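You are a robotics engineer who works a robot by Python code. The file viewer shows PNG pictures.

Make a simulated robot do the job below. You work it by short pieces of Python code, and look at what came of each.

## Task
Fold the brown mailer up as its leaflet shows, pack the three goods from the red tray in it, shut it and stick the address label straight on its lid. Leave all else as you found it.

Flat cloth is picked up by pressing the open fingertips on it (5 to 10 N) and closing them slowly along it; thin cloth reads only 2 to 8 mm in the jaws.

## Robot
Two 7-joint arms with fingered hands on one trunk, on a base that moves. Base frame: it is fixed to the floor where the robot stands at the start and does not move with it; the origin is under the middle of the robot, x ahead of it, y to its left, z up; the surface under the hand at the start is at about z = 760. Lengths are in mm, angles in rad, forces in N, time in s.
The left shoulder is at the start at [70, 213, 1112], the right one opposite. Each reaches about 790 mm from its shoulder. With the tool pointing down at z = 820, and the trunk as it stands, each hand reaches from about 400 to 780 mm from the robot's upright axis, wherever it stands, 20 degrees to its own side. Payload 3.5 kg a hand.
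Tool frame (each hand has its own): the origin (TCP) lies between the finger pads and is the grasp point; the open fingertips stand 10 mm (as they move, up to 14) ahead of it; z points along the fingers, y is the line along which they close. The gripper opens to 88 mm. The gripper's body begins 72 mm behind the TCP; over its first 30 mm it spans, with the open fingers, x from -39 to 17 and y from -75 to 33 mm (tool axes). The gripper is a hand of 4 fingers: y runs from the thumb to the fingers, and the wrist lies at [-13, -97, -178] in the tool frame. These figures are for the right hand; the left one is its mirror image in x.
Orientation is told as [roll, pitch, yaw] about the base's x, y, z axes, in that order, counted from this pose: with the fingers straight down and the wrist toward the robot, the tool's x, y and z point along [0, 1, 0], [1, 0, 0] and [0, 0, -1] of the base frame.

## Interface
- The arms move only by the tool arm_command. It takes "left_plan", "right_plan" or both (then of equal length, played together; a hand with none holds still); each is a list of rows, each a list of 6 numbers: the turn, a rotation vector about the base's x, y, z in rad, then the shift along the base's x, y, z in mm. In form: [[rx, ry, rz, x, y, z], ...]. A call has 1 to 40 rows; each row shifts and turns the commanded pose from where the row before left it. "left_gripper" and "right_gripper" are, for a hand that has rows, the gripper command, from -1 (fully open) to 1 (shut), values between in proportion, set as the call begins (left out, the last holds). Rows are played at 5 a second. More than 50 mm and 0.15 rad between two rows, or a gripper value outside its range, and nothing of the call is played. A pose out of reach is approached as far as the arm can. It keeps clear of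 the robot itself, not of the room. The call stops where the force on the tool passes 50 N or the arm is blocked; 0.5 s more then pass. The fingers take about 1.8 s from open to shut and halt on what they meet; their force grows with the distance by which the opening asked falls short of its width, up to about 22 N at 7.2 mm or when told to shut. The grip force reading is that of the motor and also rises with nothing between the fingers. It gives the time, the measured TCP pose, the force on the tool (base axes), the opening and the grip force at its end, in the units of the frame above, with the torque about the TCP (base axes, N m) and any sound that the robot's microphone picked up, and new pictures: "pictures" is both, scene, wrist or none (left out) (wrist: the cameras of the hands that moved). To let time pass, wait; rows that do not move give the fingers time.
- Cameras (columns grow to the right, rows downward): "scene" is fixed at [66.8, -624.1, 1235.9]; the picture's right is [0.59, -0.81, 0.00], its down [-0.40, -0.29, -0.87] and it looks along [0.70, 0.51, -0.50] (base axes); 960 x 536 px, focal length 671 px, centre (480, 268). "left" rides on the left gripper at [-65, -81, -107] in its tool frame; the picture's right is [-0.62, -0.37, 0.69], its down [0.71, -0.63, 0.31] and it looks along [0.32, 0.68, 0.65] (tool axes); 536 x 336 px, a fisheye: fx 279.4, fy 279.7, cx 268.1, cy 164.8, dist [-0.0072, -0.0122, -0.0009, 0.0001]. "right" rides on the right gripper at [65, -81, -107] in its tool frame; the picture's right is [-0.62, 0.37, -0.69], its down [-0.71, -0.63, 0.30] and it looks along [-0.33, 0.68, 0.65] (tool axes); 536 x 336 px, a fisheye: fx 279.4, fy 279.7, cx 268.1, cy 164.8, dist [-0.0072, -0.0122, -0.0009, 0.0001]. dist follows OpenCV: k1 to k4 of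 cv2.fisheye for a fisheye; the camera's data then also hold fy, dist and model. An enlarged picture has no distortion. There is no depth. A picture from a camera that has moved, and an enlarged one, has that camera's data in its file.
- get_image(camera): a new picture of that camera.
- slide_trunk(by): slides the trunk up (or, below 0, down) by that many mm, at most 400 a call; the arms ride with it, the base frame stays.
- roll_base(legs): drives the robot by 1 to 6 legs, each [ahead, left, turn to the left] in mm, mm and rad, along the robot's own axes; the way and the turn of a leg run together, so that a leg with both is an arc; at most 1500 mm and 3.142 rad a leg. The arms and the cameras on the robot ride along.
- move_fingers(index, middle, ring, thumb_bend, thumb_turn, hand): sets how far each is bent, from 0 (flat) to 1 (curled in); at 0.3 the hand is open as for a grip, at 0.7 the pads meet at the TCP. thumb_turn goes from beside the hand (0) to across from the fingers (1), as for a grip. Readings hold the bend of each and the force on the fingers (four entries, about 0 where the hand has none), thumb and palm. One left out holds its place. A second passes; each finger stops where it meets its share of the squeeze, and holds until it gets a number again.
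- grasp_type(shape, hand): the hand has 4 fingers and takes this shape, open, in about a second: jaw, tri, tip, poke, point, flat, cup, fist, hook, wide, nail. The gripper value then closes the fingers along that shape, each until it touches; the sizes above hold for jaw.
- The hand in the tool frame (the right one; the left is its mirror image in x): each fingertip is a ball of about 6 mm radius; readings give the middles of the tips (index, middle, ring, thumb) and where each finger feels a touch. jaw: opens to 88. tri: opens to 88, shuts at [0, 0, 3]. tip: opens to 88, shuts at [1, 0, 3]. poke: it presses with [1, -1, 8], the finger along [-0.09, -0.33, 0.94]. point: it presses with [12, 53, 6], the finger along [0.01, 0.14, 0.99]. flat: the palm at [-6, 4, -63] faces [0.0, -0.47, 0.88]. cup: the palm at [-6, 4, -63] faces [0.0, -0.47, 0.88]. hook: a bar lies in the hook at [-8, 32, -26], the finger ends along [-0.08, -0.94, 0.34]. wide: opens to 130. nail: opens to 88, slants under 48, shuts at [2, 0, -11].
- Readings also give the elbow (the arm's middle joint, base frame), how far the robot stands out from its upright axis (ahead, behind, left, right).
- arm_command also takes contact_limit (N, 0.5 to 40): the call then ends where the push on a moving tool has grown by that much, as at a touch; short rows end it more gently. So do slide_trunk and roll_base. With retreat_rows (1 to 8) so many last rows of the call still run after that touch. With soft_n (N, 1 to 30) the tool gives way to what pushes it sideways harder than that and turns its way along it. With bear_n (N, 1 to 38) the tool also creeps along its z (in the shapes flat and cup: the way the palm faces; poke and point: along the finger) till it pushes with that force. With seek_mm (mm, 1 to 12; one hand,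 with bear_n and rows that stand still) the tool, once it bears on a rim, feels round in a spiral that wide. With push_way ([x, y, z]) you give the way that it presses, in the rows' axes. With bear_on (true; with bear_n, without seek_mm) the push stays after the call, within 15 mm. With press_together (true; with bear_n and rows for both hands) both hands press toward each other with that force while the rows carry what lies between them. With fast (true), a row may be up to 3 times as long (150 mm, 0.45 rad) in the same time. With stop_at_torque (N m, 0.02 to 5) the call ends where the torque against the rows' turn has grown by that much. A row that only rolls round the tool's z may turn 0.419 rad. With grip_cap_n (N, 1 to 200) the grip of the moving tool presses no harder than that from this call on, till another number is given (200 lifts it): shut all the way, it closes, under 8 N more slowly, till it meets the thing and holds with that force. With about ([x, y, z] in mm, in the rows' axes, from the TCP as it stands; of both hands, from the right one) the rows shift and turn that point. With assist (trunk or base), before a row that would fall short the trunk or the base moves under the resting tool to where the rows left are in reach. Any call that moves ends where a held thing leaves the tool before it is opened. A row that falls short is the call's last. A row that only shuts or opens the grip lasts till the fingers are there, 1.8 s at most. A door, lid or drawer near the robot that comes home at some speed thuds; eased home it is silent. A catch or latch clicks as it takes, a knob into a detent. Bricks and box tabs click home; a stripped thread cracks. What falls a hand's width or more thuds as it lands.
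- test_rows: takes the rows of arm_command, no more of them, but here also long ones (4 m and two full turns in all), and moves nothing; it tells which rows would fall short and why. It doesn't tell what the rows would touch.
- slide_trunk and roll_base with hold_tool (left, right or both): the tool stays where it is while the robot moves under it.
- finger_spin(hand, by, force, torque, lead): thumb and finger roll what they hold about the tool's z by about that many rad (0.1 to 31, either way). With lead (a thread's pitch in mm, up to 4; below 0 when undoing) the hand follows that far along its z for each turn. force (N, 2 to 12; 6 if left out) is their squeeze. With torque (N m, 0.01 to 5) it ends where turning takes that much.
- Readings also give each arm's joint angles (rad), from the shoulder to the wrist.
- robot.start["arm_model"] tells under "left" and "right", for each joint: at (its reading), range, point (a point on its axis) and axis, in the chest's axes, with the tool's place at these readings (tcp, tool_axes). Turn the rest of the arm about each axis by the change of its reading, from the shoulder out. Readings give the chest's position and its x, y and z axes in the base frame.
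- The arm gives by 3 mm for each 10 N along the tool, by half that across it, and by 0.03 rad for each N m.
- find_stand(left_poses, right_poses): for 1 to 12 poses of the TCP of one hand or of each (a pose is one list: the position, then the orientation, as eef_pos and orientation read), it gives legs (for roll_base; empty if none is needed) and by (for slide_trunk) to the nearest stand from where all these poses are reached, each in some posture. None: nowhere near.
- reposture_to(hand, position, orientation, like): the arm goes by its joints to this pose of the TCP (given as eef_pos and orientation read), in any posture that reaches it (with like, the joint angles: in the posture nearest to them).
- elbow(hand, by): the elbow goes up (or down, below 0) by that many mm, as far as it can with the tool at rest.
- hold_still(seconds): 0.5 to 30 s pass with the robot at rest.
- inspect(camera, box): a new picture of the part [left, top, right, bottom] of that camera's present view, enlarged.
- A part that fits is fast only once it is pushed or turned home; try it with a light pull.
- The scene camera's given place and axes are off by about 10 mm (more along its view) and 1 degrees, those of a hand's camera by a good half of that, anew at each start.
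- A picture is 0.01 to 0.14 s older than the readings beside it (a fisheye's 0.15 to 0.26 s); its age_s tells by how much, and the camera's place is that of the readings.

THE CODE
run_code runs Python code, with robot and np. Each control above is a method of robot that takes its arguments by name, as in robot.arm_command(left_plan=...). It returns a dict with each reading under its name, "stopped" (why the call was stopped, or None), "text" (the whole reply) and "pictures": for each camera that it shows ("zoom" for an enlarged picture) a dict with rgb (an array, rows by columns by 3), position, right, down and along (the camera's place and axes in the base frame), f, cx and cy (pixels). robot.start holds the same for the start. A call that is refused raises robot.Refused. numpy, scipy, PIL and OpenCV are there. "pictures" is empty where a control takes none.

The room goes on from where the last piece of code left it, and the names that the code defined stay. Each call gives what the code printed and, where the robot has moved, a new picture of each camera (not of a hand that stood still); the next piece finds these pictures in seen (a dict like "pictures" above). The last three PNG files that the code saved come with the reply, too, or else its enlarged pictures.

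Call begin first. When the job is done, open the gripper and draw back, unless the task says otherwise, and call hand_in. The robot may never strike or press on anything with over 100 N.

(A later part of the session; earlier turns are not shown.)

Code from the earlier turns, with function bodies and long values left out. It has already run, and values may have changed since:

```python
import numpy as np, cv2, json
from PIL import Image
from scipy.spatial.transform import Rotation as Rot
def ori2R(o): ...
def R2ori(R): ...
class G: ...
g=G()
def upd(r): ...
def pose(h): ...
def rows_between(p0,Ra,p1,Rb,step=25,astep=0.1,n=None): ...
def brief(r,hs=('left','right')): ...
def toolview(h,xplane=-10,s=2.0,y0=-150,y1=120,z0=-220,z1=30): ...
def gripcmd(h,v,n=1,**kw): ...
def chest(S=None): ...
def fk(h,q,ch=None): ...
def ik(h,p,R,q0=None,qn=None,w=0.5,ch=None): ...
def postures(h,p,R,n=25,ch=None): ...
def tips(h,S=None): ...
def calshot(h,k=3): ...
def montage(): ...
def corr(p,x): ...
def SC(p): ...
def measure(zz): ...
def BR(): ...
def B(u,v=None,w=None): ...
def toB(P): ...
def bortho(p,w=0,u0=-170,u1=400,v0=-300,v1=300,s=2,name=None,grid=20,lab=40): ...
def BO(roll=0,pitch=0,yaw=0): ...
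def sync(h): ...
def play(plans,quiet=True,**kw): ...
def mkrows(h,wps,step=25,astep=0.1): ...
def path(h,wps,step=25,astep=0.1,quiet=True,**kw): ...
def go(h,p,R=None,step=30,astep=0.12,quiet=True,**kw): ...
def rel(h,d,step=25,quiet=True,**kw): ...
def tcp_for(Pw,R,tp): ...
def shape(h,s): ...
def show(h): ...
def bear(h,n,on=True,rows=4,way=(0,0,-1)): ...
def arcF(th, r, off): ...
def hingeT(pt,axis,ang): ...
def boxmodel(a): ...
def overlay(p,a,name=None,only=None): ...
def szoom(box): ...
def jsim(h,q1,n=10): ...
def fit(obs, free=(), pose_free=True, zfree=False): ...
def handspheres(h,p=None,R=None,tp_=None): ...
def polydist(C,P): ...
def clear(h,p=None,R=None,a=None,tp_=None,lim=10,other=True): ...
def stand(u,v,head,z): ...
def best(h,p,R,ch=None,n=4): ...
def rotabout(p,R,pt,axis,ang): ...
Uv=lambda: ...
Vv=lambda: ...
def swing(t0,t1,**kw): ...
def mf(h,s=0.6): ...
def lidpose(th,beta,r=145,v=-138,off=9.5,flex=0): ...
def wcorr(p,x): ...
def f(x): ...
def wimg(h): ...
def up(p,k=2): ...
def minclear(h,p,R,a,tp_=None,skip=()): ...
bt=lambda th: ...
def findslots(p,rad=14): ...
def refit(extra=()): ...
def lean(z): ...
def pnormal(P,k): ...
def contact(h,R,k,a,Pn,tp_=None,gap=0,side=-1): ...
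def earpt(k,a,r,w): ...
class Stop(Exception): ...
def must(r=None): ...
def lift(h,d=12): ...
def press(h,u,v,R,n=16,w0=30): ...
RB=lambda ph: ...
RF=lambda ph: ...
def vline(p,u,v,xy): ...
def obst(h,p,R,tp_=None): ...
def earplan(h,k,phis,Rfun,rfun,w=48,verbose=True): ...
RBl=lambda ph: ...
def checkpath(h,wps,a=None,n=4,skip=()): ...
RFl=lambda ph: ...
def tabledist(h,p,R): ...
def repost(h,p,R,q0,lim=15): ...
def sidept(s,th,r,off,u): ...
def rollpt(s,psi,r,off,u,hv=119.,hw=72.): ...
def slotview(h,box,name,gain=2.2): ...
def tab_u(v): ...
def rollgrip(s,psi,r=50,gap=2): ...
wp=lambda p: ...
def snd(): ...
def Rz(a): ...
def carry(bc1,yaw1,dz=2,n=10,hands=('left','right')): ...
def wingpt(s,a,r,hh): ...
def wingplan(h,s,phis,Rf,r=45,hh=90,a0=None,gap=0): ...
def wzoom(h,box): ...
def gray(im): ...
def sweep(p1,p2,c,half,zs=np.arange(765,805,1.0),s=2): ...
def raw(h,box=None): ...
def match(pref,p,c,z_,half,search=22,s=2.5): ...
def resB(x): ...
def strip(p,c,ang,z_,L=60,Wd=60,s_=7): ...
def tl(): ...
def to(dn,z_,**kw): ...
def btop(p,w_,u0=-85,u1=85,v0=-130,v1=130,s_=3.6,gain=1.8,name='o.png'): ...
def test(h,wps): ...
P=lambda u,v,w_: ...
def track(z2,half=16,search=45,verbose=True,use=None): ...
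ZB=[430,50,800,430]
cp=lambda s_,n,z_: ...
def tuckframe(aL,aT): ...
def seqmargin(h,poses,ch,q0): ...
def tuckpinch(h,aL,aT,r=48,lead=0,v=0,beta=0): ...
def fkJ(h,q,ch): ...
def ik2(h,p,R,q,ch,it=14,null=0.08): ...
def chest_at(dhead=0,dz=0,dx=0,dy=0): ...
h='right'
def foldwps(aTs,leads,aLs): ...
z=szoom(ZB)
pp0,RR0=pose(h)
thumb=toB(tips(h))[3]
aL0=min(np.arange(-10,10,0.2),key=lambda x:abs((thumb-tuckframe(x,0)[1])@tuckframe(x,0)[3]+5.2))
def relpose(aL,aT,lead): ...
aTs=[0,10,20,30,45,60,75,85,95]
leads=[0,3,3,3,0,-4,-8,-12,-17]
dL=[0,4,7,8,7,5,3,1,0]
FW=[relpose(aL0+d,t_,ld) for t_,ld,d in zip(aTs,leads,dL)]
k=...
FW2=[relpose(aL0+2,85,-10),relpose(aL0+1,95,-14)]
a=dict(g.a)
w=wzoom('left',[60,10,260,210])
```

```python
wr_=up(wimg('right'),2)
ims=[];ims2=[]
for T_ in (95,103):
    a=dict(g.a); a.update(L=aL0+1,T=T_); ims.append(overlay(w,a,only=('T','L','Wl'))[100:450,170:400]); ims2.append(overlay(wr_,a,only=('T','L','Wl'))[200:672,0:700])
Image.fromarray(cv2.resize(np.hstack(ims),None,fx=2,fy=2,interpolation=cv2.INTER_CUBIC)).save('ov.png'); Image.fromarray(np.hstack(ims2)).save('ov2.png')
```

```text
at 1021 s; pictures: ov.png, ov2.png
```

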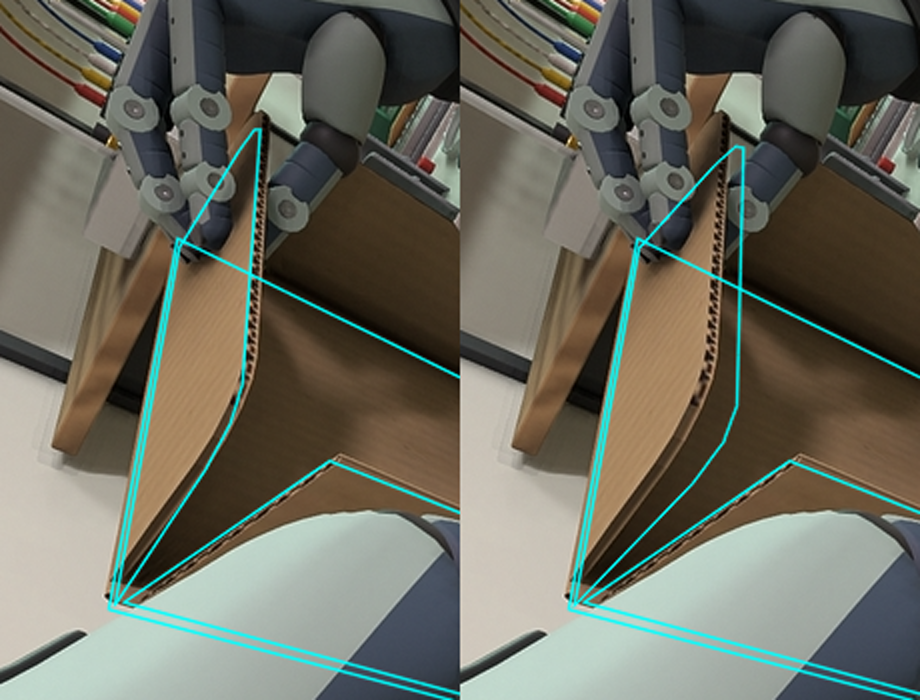

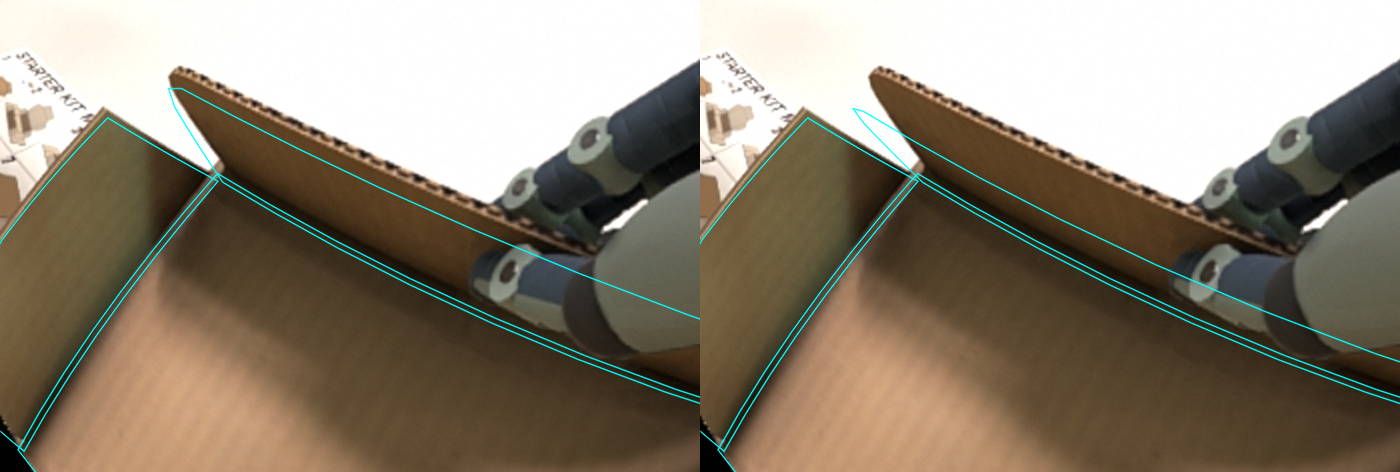

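```python
path(h,[relpose(aL0+1,99,-17)],step=3,astep=0.06,contact_limit=10); show(h); print(mf(h,2))
path(h,[relpose(aL0+1,85,-10),relpose(aL0+1,72,-8)],step=4,astep=0.06); show(h); print(mf(h,0.6))
gripcmd(h,0.3,n=4,grip_cap_n=200); show(h); sync(h)
p,R=g.cmd[h]; a=dict(g.a); a.update(L=aL0+1,T=68)
_,c,d,nout=tuckframe(aL0+1,68)
path(h,[(p+BR()@(d*55),R)],step=10); show(h); mf(h,0.6)
w=wzoom('left',[60,10,260,210]); overlay(w,a,'ov2.png')
```

```text
r tcp [35.8, -22.0, 219.6] tips [[33.7, -14.8, 220.6], [44.8, -26.6, 223.1], [51.9, -38.2, 222.2], [37.3, -19.8, 210.5]] F [-0.5, 1.0, 7.8] ff [6.2, 2.5, 9.0, 0.1, 9.7, 0.0] w 0.0 q [0.9, 0.73, 1.28, 1.76, -1.28, -0.15, -2.15]
[-1.17  0.86  7.84]
r tcp [39.0, -22.3, 239.7] tips [[38.1, -15.9, 241.4], [47.8, -26.8, 239.7], [54.4, -39.2, 235.3], [36.3, -19.9, 229.7]] F [0.1, -0.5, 1.9] ff [6.0, 1.0, 4.7, 0.0, 10.0, 0.1] w 0.0 q [1.02, 0.87, 1.31, 2.06, -1.05, 0.2, -2.07]
[-0.2  -0.36  2.29]
r tcp [39.5, -21.8, 238.7] tips [[46.8, -15.3, 258.1], [56.0, -26.3, 254.6], [63.1, -37.7, 251.0], [31.9, -20.4, 217.6]] F [-0.0, -0.2, 0.2] ff [0.0, 0.1, 0.0, 0.0, 0.0, 0.1] w 31.0 q [1.02, 0.87, 1.31, 2.06, -1.05, 0.2, -2.07]
r tcp [-10.5, -22.2, 262.1] tips [[-3.2, -15.7, 281.5], [6.1, -26.7, 278.0], [13.1, -38.1, 274.4], [-18.0, -20.8, 241.0]] F [0.0, 0.6, 0.3] ff [0.0, 0.0, 0.0, 0.0, 0.0, 0.0] w 31.0 q [0.99, 0.93, 1.26, 2.3, -1.12, 0.24, -2.27]
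at 1031 s; pictures: scene, right, ov2.png
```

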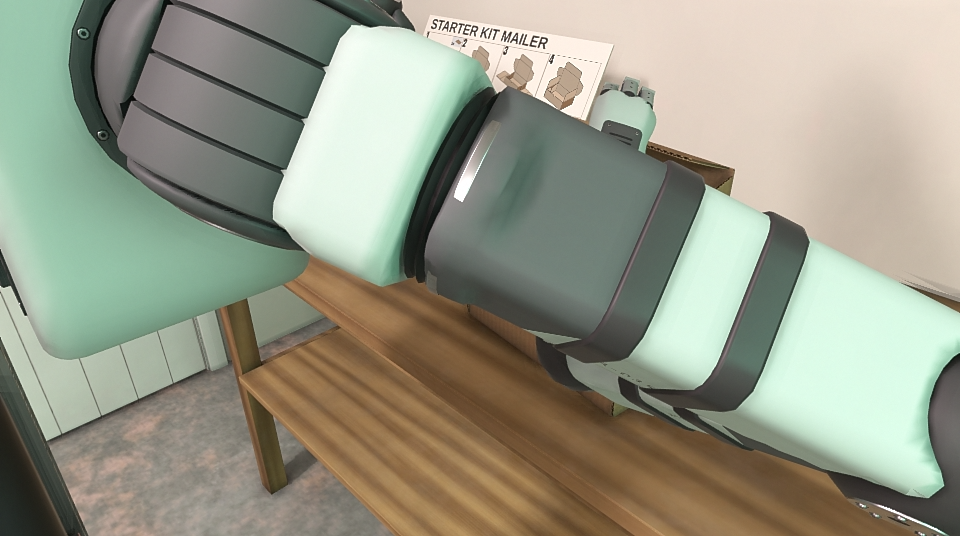

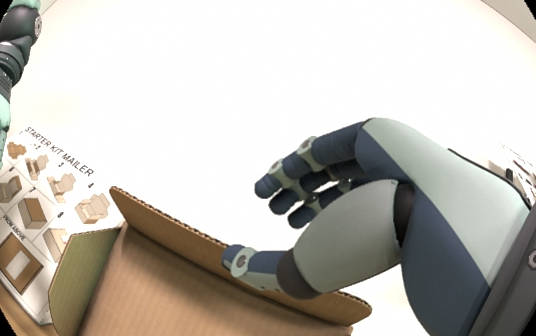

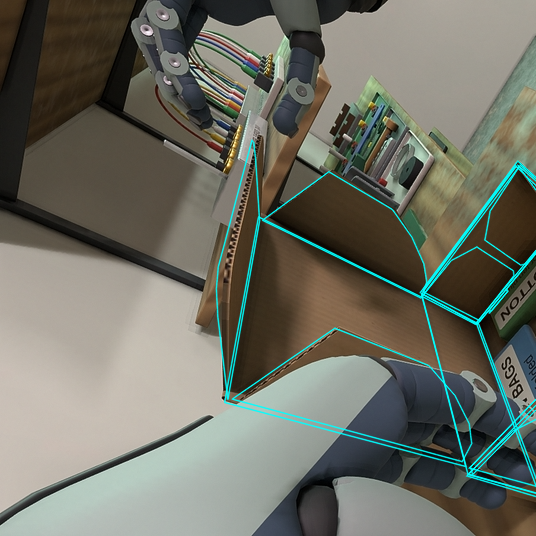

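```python
g.a.update(T=70,L=aL0+1)
h='right'; Rr=BO(0,0,1.57)
pm,Rm=relpose(aL0,20,0)
wr=[(B(-15,-40,300),relpose(aL0,45,0)[1]),(B(20,-70,330),Rm),(B(70,-120,320),BO(0,0,1.0)),(B(125,-120,300),Rr)]
m=checkpath(h,wr)
if m>10 and g.reach: path(h,wr,step=20,astep=0.1); must(); show(h); print(g.S['right_elbow'])
z=szoom(ZB); track(z); overlay(z,g.a,'ov.png')
```

```text
[(33.1, 'T:tip2@0'), (346.0, 'leaf:f2@3'), (236.0, 'hand@0')]
every row is in reach
r tcp [125.2, -120.1, 300.3] tips [[120.2, -99.2, 297.1], [135.0, -99.0, 297.2], [148.7, -99.9, 298.8], [124.7, -142.4, 297.8]] F [0.1, -0.5, -0.8] ff [0.1, 0.0, 0.0, 0.1, 0.0, 0.0] w 31.0 q [2.08, 0.38, 0.88, 0.89, 0.81, -1.18, -2.13]
[458.4, -544.6, 1280.0]
box [ 672.5 -330.5  763. ] yaw -16.90 moved [ 0.6 -0.1  0. ] 0.08 [(3, 0.94), (4, 0.85), (5, 0.97), (6, 0.97)] [ 0.1 -0.7  0.3 -0.2 -0.3  0.9 -0.1  0.2]
at 1038 s; pictures: scene, right, ov.png
```

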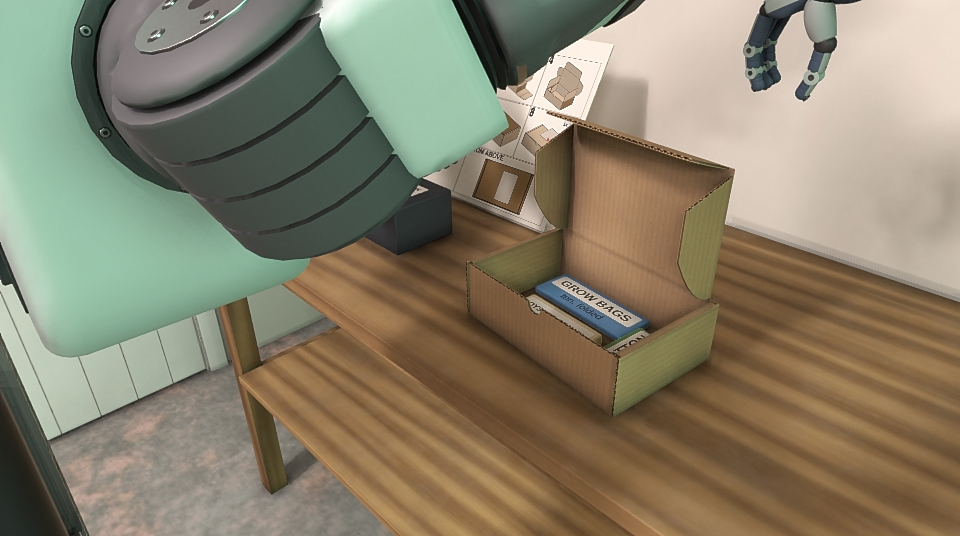

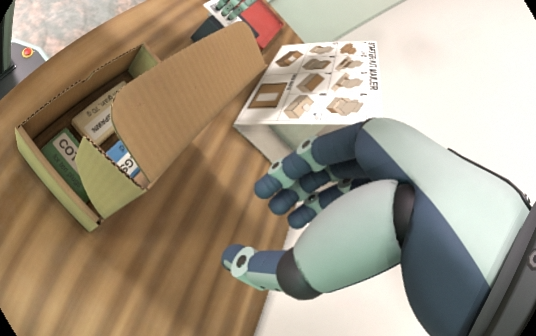

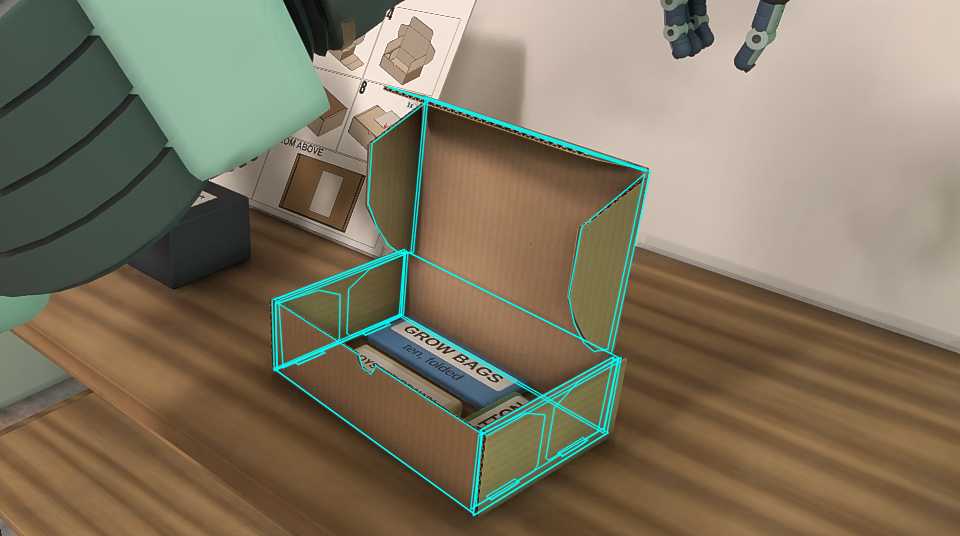

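```python
r=upd(robot.slide_trunk(by=25,hold_tool='both')); sync('left'); sync('right')
def lidpt(a,r,v,off=0):
    Lp=boxmodel(a)['L']; d=Lp[1]-Lp[0]; d/=np.linalg.norm(d); n=np.array([d[2],0,-d[0]])
    return (Lp[0]+Lp[3])/2+d*r+n*off+np.array([0,v,0])
def lidplan(h,Ls,R,r=130,v=-10,k=0,T=None,verbose=True,tp_=None):
    out=[]
    for L_ in Ls:
        a=dict(g.a); a['L']=L_
        if T is not None: a['T']=T
        tp=np.array((g.S[h+'_fingertips'] if tp_ is None else tp_)[k],float); rr=r(L_) if callable(r) else r
        Pn=lidpt(a,rr,v)-BR().T@R@tp
        p,R_,who=contact(h,R,'L',a,Pn,tp_=tp_); out.append((p,R))
        if verbose: print(L_,toB(p).round(),who,minclear(h,p,R,a,tp_=tp_,skip=('L',)),round(ik2(h,p,R,g.S[h+'_joint angles'],chest())[1],2))
    return out
Rr=BO(0,0,1.57)
Ls=[-6,0,8,16,24,32,40,47,54,60]
LP=lidplan('right',Ls,Rr,r=128,v=-10)
checkpath('right',[(LP[0][0]+Uv()*10+[0,0,40],Rr)]+LP[:1]); test('right',LP)
gripcmd('left',-1,n=2); sync('left')
Rf=BO(0,0,-0.1)
pF_,_,who=contact('left',Rf,'F',g.a,np.array([-77.5,-8,18]),gap=1); print(toB(pF_),who)
wl=[(B(-100,200,130),BO(0,0,-.7)),(B(-150,80,70),BO(0,0,-.2)),(pF_-Uv()*12,Rf),(pF_,Rf)]
checkpath('left',wl); print(min(tabledist('left',*w_)[0] for w_ in wl))
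```

```text
-6 [114. -31. 199.] f0 (np.float64(2.0), 'T:f0') 0.68
0 [ 99. -31. 201.] f0 (np.float64(2.0), 'T:f0') 0.78
8 [ 78. -31. 202.] f0 (np.float64(2.4), 'T:f0') 0.85
16 [ 60. -31. 200.] tip0 (np.float64(4.5), 'T:f0') 0.86
24 [ 43. -31. 195.] tip0 (np.float64(7.2), 'T:f0') 0.85
32 [ 26. -31. 188.] tip0 (np.float64(9.5), 'T:f0') 0.84
40 [ 11. -31. 179.] tip0 (np.float64(10.9), 'T:f0') 0.83
47 [ -1. -31. 169.] tip0 (np.float64(12.1), 'T:f0') 0.78
54 [-12. -31. 158.] tip0 (np.float64(13.4), 'T:f0') 0.73
60 [-21. -31. 147.] tip0 (np.float64(14.4), 'T:f0') 0.71
[(13.5, 'T:f0@1'), (244.0, 'leaf:f2@1'), (228.0, 'hand@1')]
every row is in reach
every row is in reach
[-144.69341725   -8.           18.3787651 ] f2
[(4.0, 'F:f2@3'), (77.0, 'dispTop:tip3@0'), (318.0, 'hand@1')]
every row is in reach
10.6
at 1044 s; pictures: scene, left
```

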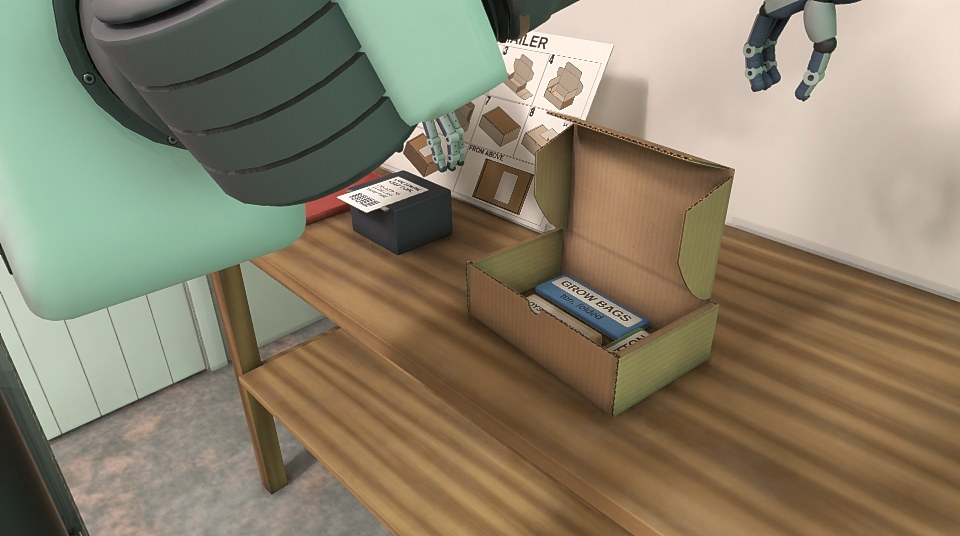

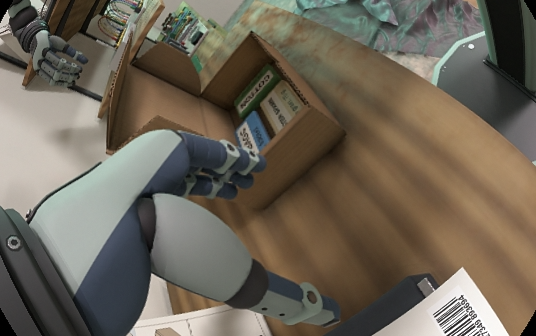

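```python
path('left',wl[:3],step=25); must(); path('left',wl[3:],step=4,contact_limit=2); show('left')
LP=lidplan('right',Ls,Rr,r=128,v=-3,verbose=False)
path('right',[(LP[0][0]+Uv()*10+[0,0,40],Rr),LP[0]],step=18); must()
for L_,w_ in list(zip(Ls,LP))[1:6]:
    path('right',[w_],step=5,contact_limit=5); print(L_,end=' '); show('right')
    if not g.ok: break
show('left')
a=dict(g.a); a['L']=L_
z=szoom(ZB); track(z); overlay(z,a,'ov.png')
```

```text
l tcp [-144.1, -7.8, 18.4] tips [[-95.6, -17.1, 16.1], [-94.3, -3.0, 13.9], [-91.6, 10.5, 17.9], [-193.8, -3.0, 17.9]] F [-0.5, -0.7, 0.7] ff [0.0, 0.0, 0.1, 0.1, 0.0, 0.0] w 83.0 q [1.62, -0.39, 0.84, 1.96, 1.28, 0.74, 0.74]
0 r tcp [98.9, -24.2, 201.7] tips [[93.9, -3.3, 198.5], [108.7, -3.1, 198.7], [122.4, -4.0, 200.5], [98.4, -46.5, 199.1]] F [0.6, -0.6, -0.1] ff [0.1, 0.0, 0.0, 0.1, 0.1, 0.0] w 31.0 q [1.8, 0.39, 1.16, 1.16, 0.74, -0.69, -2.02]
8 r tcp [78.7, -23.0, 202.5] tips [[73.7, -2.1, 199.4], [88.5, -2.0, 199.5], [102.2, -2.9, 201.3], [78.1, -45.3, 199.9]] F [1.2, -0.3, -0.7] ff [0.7, 0.0, 0.1, 0.0, 0.0, 0.0] w 30.9 q [1.81, 0.46, 1.19, 1.31, 0.74, -0.62, -1.97]
16 r tcp [59.1, -24.4, 200.2] tips [[55.6, -3.1, 197.3], [68.9, -3.4, 197.0], [82.6, -4.3, 198.7], [58.4, -46.7, 197.8]] F [2.0, -0.0, 0.9] ff [1.2, 0.0, 0.0, 0.0, 0.0, 0.1] w 31.3 q [1.82, 0.5, 1.2, 1.42, 0.74, -0.56, -1.94]
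24 r tcp [42.2, -23.6, 196.3] tips [[37.8, -2.0, 194.0], [52.0, -2.5, 193.2], [65.7, -3.4, 194.8], [41.6, -45.9, 193.8]] F [2.3, -0.1, 0.8] ff [1.9, 0.0, 0.0, 0.1, 0.0, 0.0] w 31.9 q [1.82, 0.55, 1.21, 1.52, 0.73, -0.51, -1.9]
32 r tcp [26.5, -23.8, 190.1] tips [[22.5, -2.6, 186.1], [36.3, -2.7, 187.0], [50.0, -3.6, 188.6], [25.8, -46.1, 187.6]] F [1.8, 0.5, 0.5] ff [2.2, 0.0, 0.0, 0.0, 0.1, 0.0] w 30.6 q [1.8, 0.59, 1.24, 1.6, 0.74, -0.45, -1.88]
l tcp [-145.1, -7.7, 18.8] tips [[-96.7, -17.0, 16.5], [-94.3, -3.8, 14.6], [-92.7, 10.5, 18.3], [-194.9, -2.9, 18.3]] F [-2.0, 0.8, 0.3] ff [0.1, 1.4, 0.0, 0.0, 0.0, 0.0] w 83.1 q [1.62, -0.39, 0.84, 1.96, 1.28, 0.74, 0.75]
box [ 669. -330.  763.] yaw -18.01 moved [-3.5 -0.7  0. ] -1.10 [(3, 0.88), (5, 0.92)] [ 0.6 -0.9 -0.7  2.9]
at 1060 s; pictures: scene, right, left, ov.png
```

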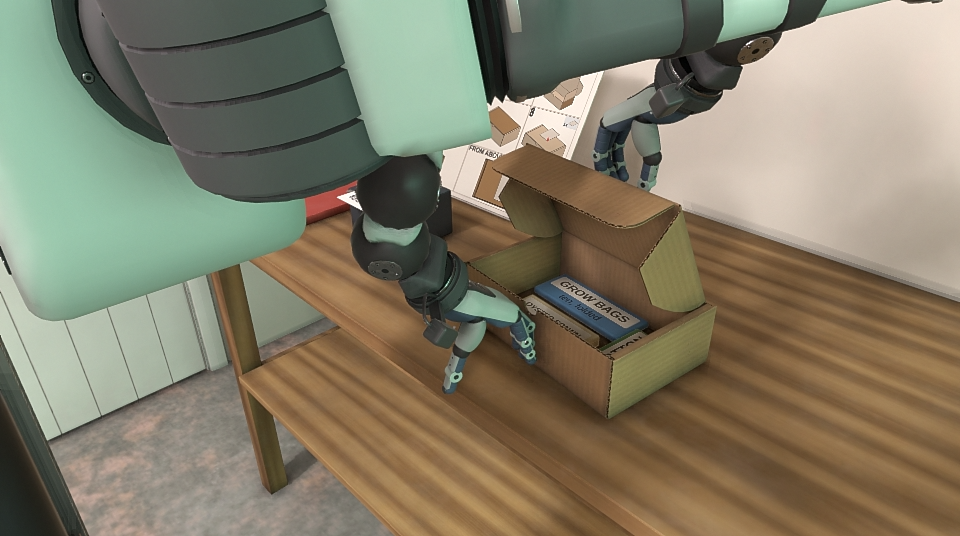

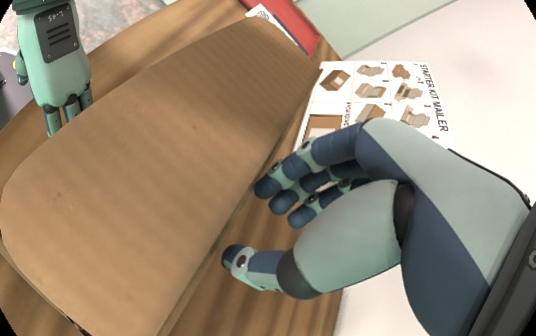

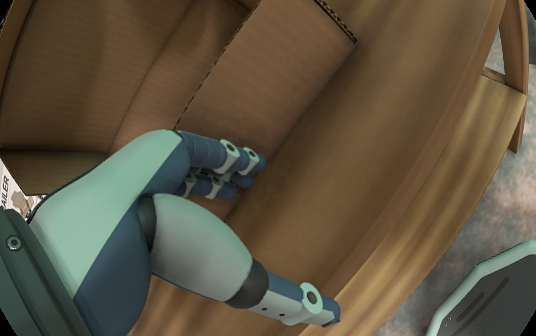

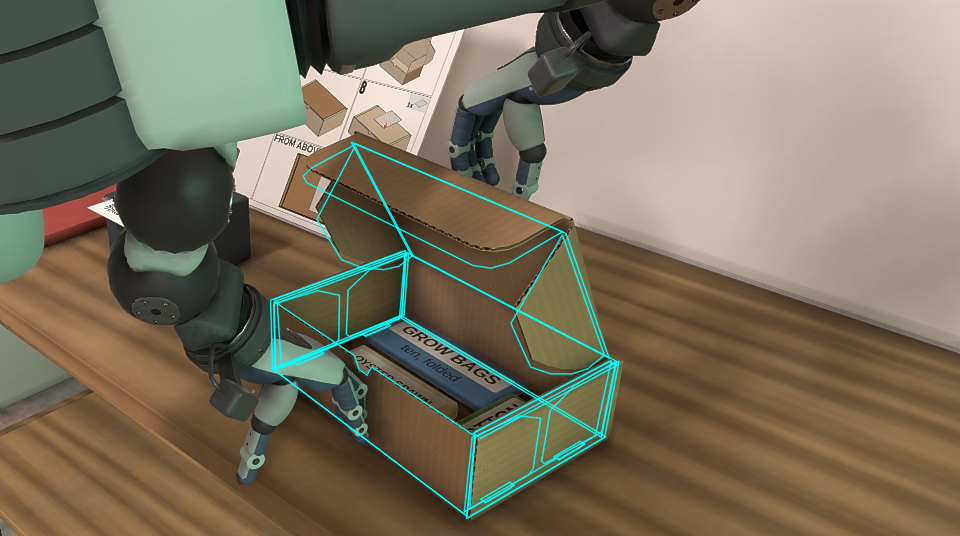

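```python
LP2=lidplan('right',[37,42,47],Rr,r=126,v=-3,verbose=False)
for w_ in LP2:
    path('right',[w_],step=4,contact_limit=5); show('right')
    if not g.ok: break
show('left'); print(mf('right',0.6))
a=dict(g.a); a['L']=46
z=szoom(ZB); track(z); overlay(z,a,'ov.png'); Image.fromarray(z['rgb']).save('z.png')
```

```text
r tcp [16.7, -23.9, 184.1] tips [[10.8, -2.8, 181.5], [26.0, -2.6, 181.0], [39.7, -3.1, 182.7], [16.7, -46.2, 181.6]] F [1.8, 1.3, 1.4] ff [2.4, 0.0, 0.1, 0.0, 0.0, 0.0] w 31.7 q [1.79, 0.61, 1.24, 1.66, 0.73, -0.41, -1.87]
r tcp [7.9, -23.4, 176.1] tips [[2.0, -2.3, 173.5], [17.2, -2.1, 173.0], [30.9, -2.6, 174.7], [7.9, -45.7, 173.6]] F [2.6, 1.2, 1.8] ff [2.3, 0.0, 0.0, 0.0, 0.0, 0.0] w 31.8 q [1.78, 0.63, 1.23, 1.71, 0.72, -0.38, -1.86]
r tcp [-1.0, -24.2, 170.1] tips [[-7.0, -3.1, 167.5], [8.2, -2.9, 167.0], [21.9, -3.4, 168.7], [-1.1, -46.5, 167.6]] F [2.4, 1.5, 0.2] ff [2.2, 0.0, 0.0, 0.0, 0.0, 0.1] w 31.5 q [1.77, 0.64, 1.23, 1.74, 0.71, -0.35, -1.86]
l tcp [-142.9, -10.2, 19.1] tips [[-94.3, -18.5, 16.8], [-92.9, -5.0, 16.1], [-90.9, 9.1, 18.6], [-192.8, -6.4, 18.6]] F [-3.3, -1.1, 0.1] ff [0.0, 2.8, 0.1, 0.1, 0.0, 0.0] w 82.1 q [1.62, -0.39, 0.84, 1.96, 1.28, 0.74, 0.74]
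[1.93 0.37 0.78]
box [ 669. -330.  763.] yaw -18.01 moved [-0.  0.  0.] 0.00 [(3, 0.87), (5, 0.93)] [ 0.6 -0.9 -0.7  2.9]
at 1064 s; pictures: scene, right, ov.png, z.png
```

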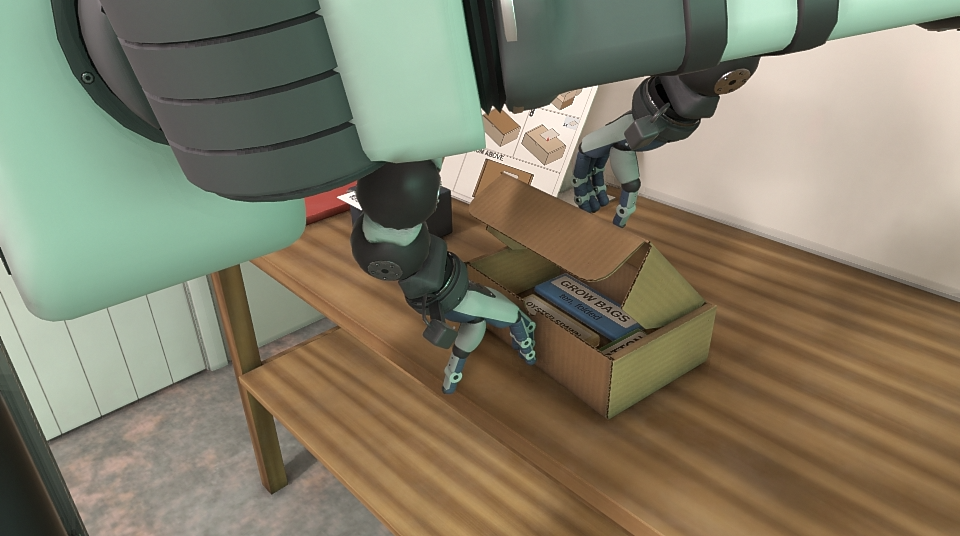

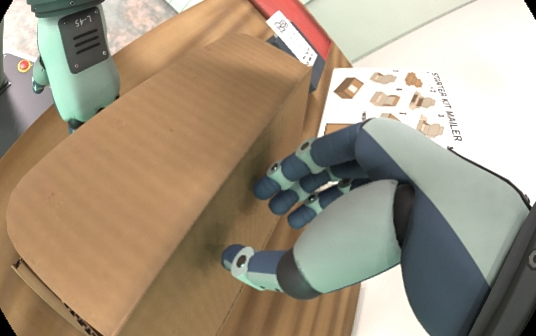

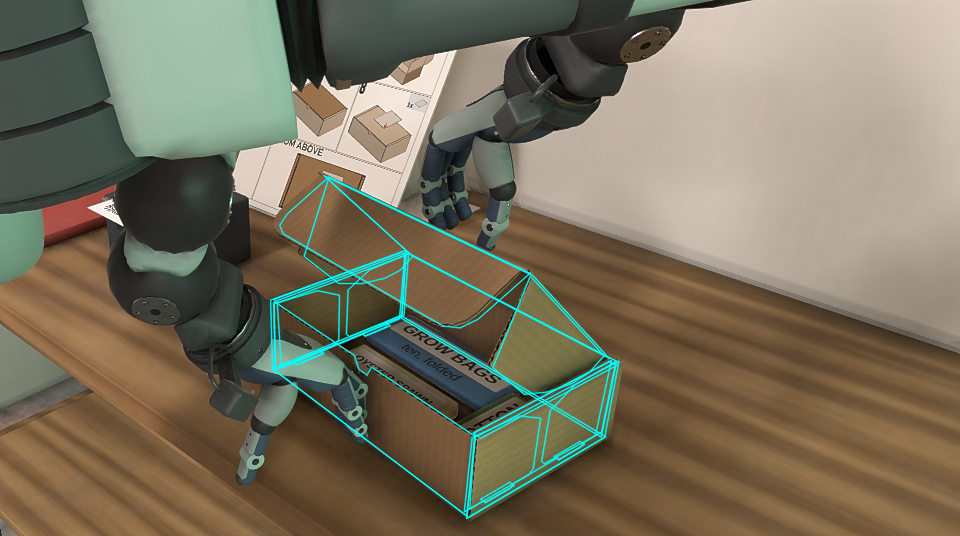

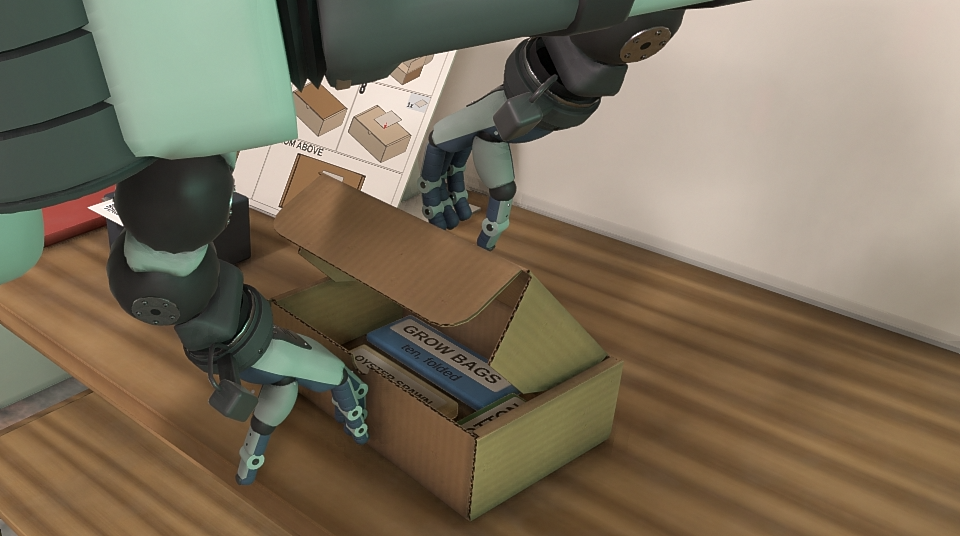

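```python
LP3=lidplan('right',[52],Rr,r=117,v=-3,verbose=False)+lidplan('right',[57],Rr,r=110,v=-3,verbose=False)
path('right',LP3[:1],step=3,contact_limit=5); show('right'); print(mf('right',1.0)); g.a['L']=51
sync('left'); rel('left',(-12,4,0),step=4); show('left'); print(mf('right',0.6))
wl=[(B(-175,40,40),BO(0,0,-.25)),(B(-175,70,120),BO(0,0,-.4))]
m=checkpath('left',wl)
if g.reach: path('left',wl,step=15); show('left')
path('right',LP3[1:],step=3,contact_limit=5); show('right'); g.a['L']=56
z=szoom(ZB); track(z); overlay(z,g.a,'ov.png'); Image.fromarray(z['rgb']).save('z.png')
w=up(wimg('left'),2); overlay(w,g.a,'ov2.png')
```

```text
r tcp [-0.7, -24.5, 157.1] tips [[-5.8, -3.4, 152.4], [8.5, -3.2, 153.9], [22.2, -3.7, 155.6], [-0.8, -46.8, 154.6]] F [1.5, -0.5, 2.9] ff [2.2, 0.1, 0.0, 0.1, 0.0, 0.0] w 30.6 q [1.74, 0.64, 1.21, 1.74, 0.69, -0.34, -1.87]
[ 0.86 -0.32  1.63]
l tcp [-153.9, -6.1, 19.5] tips [[-105.3, -14.5, 17.2], [-103.8, -1.6, 14.6], [-101.9, 13.1, 19.0], [-203.8, -2.4, 19.0]] F [-0.1, 0.3, 0.6] ff [0.0, 0.0, 0.1, 0.0, 0.0, 0.1] w 82.9 q [1.6, -0.4, 0.85, 2.0, 1.35, 0.76, 0.83]
[ 0.62 -0.55  0.91]
[(15.6, 'T:f2@1'), (243.0, 'dispTop:tip2@1'), (107.0, 'hand@1')]
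left hand would fall short: row 2 (row 2: joint 4 at its end (1 is at the shoulder); short by 17.0 mm and 0.035 rad; the last pose is in reach with the trunk moved by 50.0 mm; with assist the robot looks for a place from which the rows are in reach)
r tcp [-4.0, -23.0, 146.6] tips [[-9.9, -2.1, 142.8], [5.2, -1.7, 143.4], [18.9, -2.2, 145.1], [-4.0, -45.4, 144.1]] F [0.7, -0.3, 2.3] ff [1.9, 0.1, 0.0, 0.0, 0.1, 0.0] w 31.4 q [1.73, 0.64, 1.2, 1.73, 0.67, -0.32, -1.88]
box [ 669.1 -330.9  763. ] yaw -18.64 moved [ 0.4 -0.8  0. ] -0.63 [(3, 0.9), (5, 0.91), (6, 0.7)] [  0.7  -0.4   0.3   2.4 -18.1 -14.4]
at 1069 s; pictures: scene, right, left, ov.png, z.png, ov2.png
```

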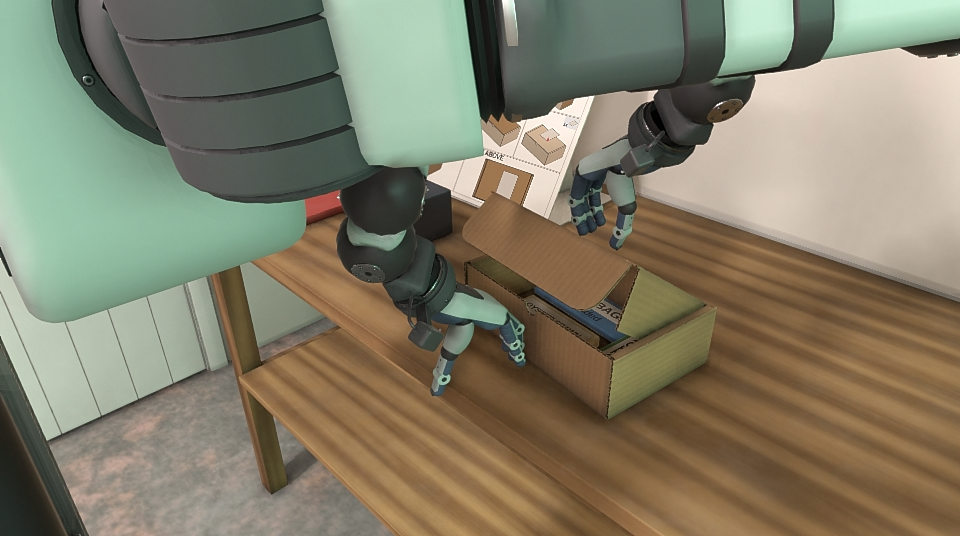

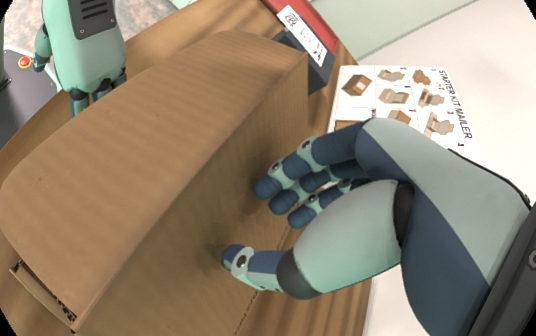

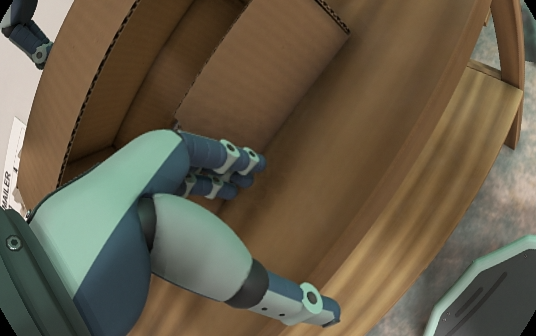

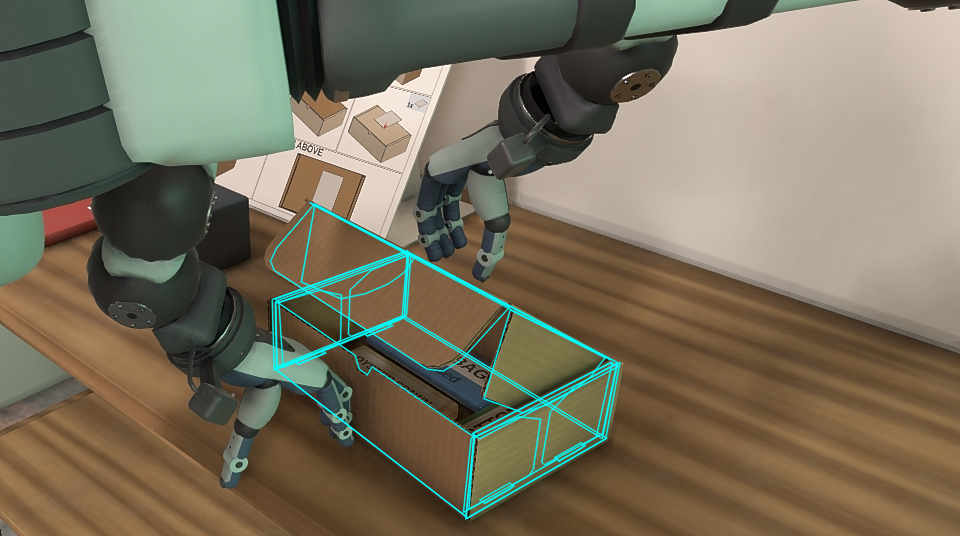

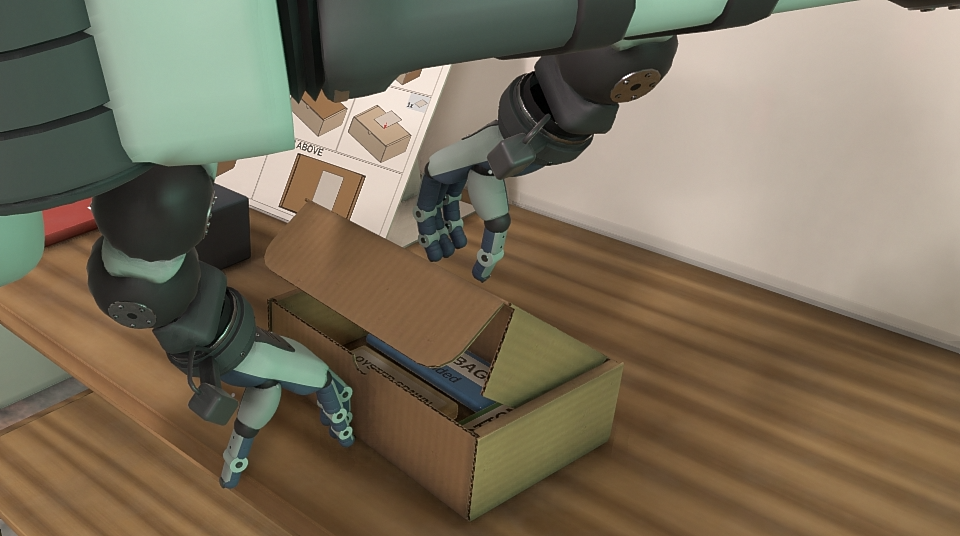

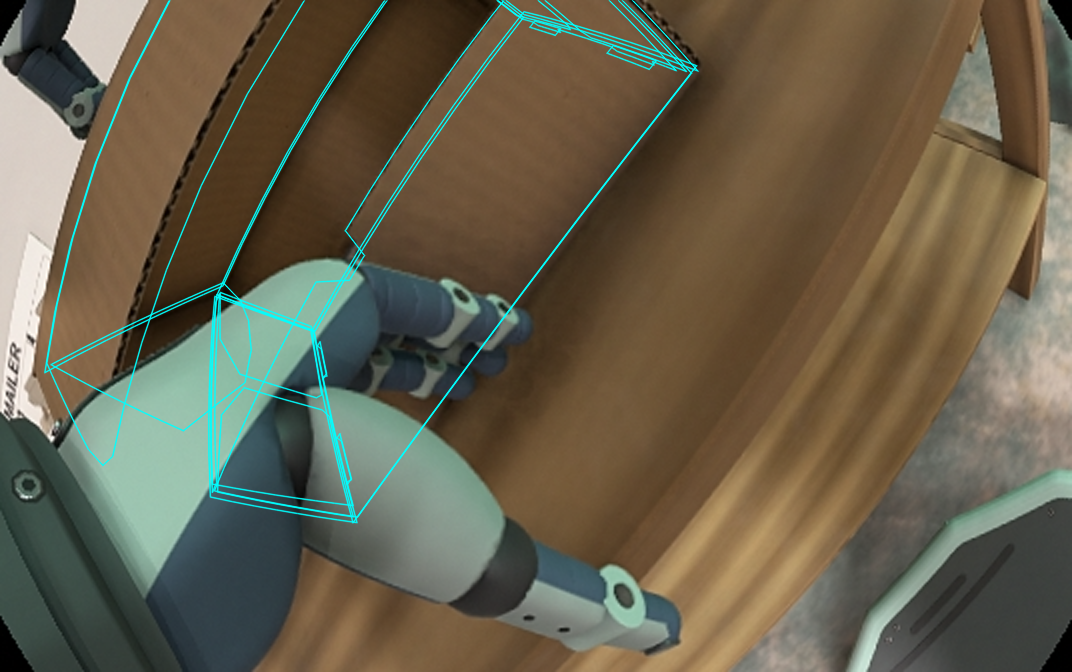

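```python
fit([(z,'F',6,(275,300)),(z,'F',1,(472,431)),(z,'Or',3,(476,433)),(z,'Or',2,(618,363)),(z,'L',1,(511,307)),(z,'L',2,(310,203)),(z,'base',0,(469,517)),(z,'base',1,(607,438)),(z,'T',3,(424,364))],free=('L','T'))
g.ref=(z,g.bc.copy(),g.byaw)
overlay(z,g.a,'ov.png')
def jawtips(h,op):
    y=op/2+6.2; sx=1 if h=='right' else -1
    return np.array([[5*sx,y,3],[-9*sx,y,3.3],[-23*sx,y,0],[0,-y,2.5]])
def cornerpose(h,aL,aT,op,r=42,v=28,yaw=-0.2,gapT=0,gapL=0):
    a,c,d,nout=tuckframe(aL,aT); Pt=c+d*r+nout*(9.2+gapT)+[0,v,0]; T=jawtips(h,op)
    l0=lidpt(a,0,0); nl=lidpt(a,0,0,1)-l0
    def mk(pit):
        R=BR()@Rot.from_rotvec([0,-pit,0]).as_matrix()@ori2R([0,0,yaw]); return tcp_for(B(Pt),R,T[3]),R
    def f(pit):
        p,R=mk(pit); return ((toB(p+T[:3]@R.T)-l0)@nl).min()-9.2-gapL
    from scipy.optimize import brentq
    pit=brentq(f,-0.7,0.9); p,R=mk(pit); return p,R,a,pit
for aL,aT in ((56,70),(59,78),(61,86),(63,94),(64.5,101),(66,102),(69,102)):
    p,R,a,pit=cornerpose('left',aL,aT,76); T=jawtips('left',76)
    q,m,_=ik2('left',p,R,[1.9,-.1,.8,1.9,.9,.5,.3],chest())
    print(aL,aT,toB(p).round(),'pitch %.0f'%np.degrees(pit),'tips',toB(p+T@R.T)[[0,3]].round().tolist(),'tucktip',boxmodel(a)['T'][3].round(1)[[0,2]],round(m,2),q.round(1))
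    clear('left',p,R,a=a,tp_=T,lim=8)
```

```text
bc [ 671.  -330.1  763. ] yaw -18.63 {'L': np.float64(56.2), 'T': np.float64(65.4)} res [ 0.7 -0.4  1.5  2.7 -1.6  1.9  1.1 -1.9  0.3  1.3 -0.2 -1.  -1.3 -1.
 -0.8 -1.5  0.1 -0.1]
56 70 [-38.  19. 139.] pitch -4 tips [[4.0, 6.0, 134.0], [-81.0, 28.0, 140.0]] tucktip [-96.  118.5] 0.47 [2.  0.1 1.  2.  0.9 0.4 0. ]
L:tip0 3,tip1 4 | T:tip3 3 | table tip1 130 | hand palm-f0 -13
59 78 [-39.  19. 130.] pitch 1 tips [[4.0, 6.0, 128.0], [-82.0, 28.0, 126.0]] tucktip [-92.  102.5] 0.44 [1.9 0.  1.  2.  0.9 0.6 0.1]
L:tip0 3,tip1 4 | T:tip3 3 | table tip3 123 | hand f1-f1 -13
61 86 [-37.  19. 122.] pitch 5 tips [[6.0, 6.0, 123.0], [-80.0, 28.0, 116.0]] tucktip [-85.7  90.9] 0.42 [1.9 0.  1.  2.  1.  0.7 0.1]
L:tip0 3,tip1 4 | T:tip3 3 | table tip3 112 | hand f1-f1 -11
63 94 [-34.  19. 115.] pitch 8 tips [[8.0, 6.0, 118.0], [-77.0, 28.0, 107.0]] tucktip [-78.1  80.9] 0.41 [1.9 0.  1.  2.  1.  0.7 0.1]
L:tip0 3,tip1 4 | T:thumb 8,tip3 3 | table tip3 103 | hand palm-f0 -9
64.5 101 [-31.  19. 109.] pitch 9 tips [[12.0, 6.0, 113.0], [-73.0, 28.0, 100.0]] tucktip [-70.7  74.3] 0.4 [1.8 0.  1.  2.  1.  0.8 0.1]
L:tip0 3,tip1 4 | T:thumb 6,tip3 3 | table tip3 96 | hand f0-f1 -10
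66 102 [-31.  19. 106.] pitch 11 tips [[11.0, 6.0, 111.0], [-73.0, 28.0, 96.0]] tucktip [-69.6  70.1] 0.39 [ 1.8 -0.   1.   2.   1.1  0.9  0.1]
L:tip0 3,tip1 4 | T:thumb 5,tip3 3 | table tip3 92 | hand f0-f1 -12
69 102 [-33.  19. 100.] pitch 14 tips [[9.0, 6.0, 108.0], [-74.0, 28.0, 88.0]] tucktip [-69.4  62.3] 0.35 [ 1.8 -0.   0.9  2.   1.1  0.9  0.2]
L:tip0 3,tip1 4 | T:thumb 5,tip3 3 | table tip3 84 | hand f0-tip1 -9
at 1069 s; pictures: ov.png
```

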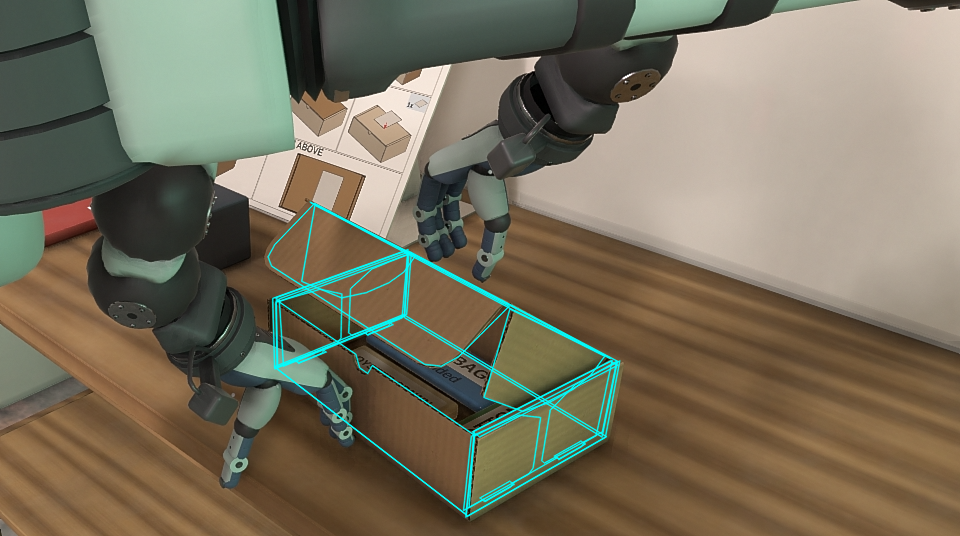

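```python
sync('right'); rel('right',(0,-55,-0.5),step=6); show('right')
h='left'; OP=76
p0,R0,a,pit=cornerpose('left',56,66,OP,gapT=3)
print(toB(p0),np.degrees(pit))
wl=[(B(-162,50,25),BO(0,0,-.5)),(B(-160,150,70),BO(0,0,-1.1)),(B(-110,160,185),BO(0,0,-1.0)),(B(-50,70,195),BO(0,0,-.4)),(p0+[0,0,35],R0)]
m=checkpath('left',wl)
if m>5 and g.reach:
    path('left',wl,step=22,left_gripper=1-OP/44); must(); show('left')
z=szoom(ZB); track(z); overlay(z,g.a,'ov.png')
w=up(wimg('left'),2); overlay(w,g.a,'ov2.png')
```

```text
r tcp [-3.1, -79.6, 144.5] tips [[-9.1, -58.7, 140.7], [6.0, -58.3, 141.3], [19.7, -58.6, 143.0], [-2.9, -102.0, 142.0]] F [1.6, 0.3, 2.2] ff [1.4, 0.0, 0.0, 0.1, 0.0, 0.0] w 30.7 q [1.74, 0.78, 1.18, 1.76, 0.7, -0.38, -1.99]
[-40.77836305  19.21881558 142.99510352] -5.946579749816877
[(10.6, 'T:f2@2'), (124.0, 'label:tip3@2'), (29.0, 'hand@4')]
every row is in reach
l tcp [-39.6, 18.8, 177.6] tips [[-11.8, -13.8, 167.4], [-1.8, -2.6, 165.2], [7.8, 6.2, 167.4], [-73.1, 49.1, 183.1]] F [-0.4, 0.4, 0.2] ff [0.0, 0.0, 0.0, 0.1, 0.1, 0.1] w 76.8 q [2.36, -0.13, 0.73, 2.04, 0.52, 0.17, 0.18]
box [ 669.6 -330.   763. ] yaw -18.67 moved [-1.3 -0.3  0. ] -0.04 [(0, 0.74), (2, 0.93), (3, 0.93), (4, 0.89), (5, 0.99)] [-0.   0.5 -0.2 -0.1 -0.2 -0.   0.2 -0.2  0.2 -0.1]
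at 1079 s; pictures: scene, right, left, ov.png, ov2.png
```

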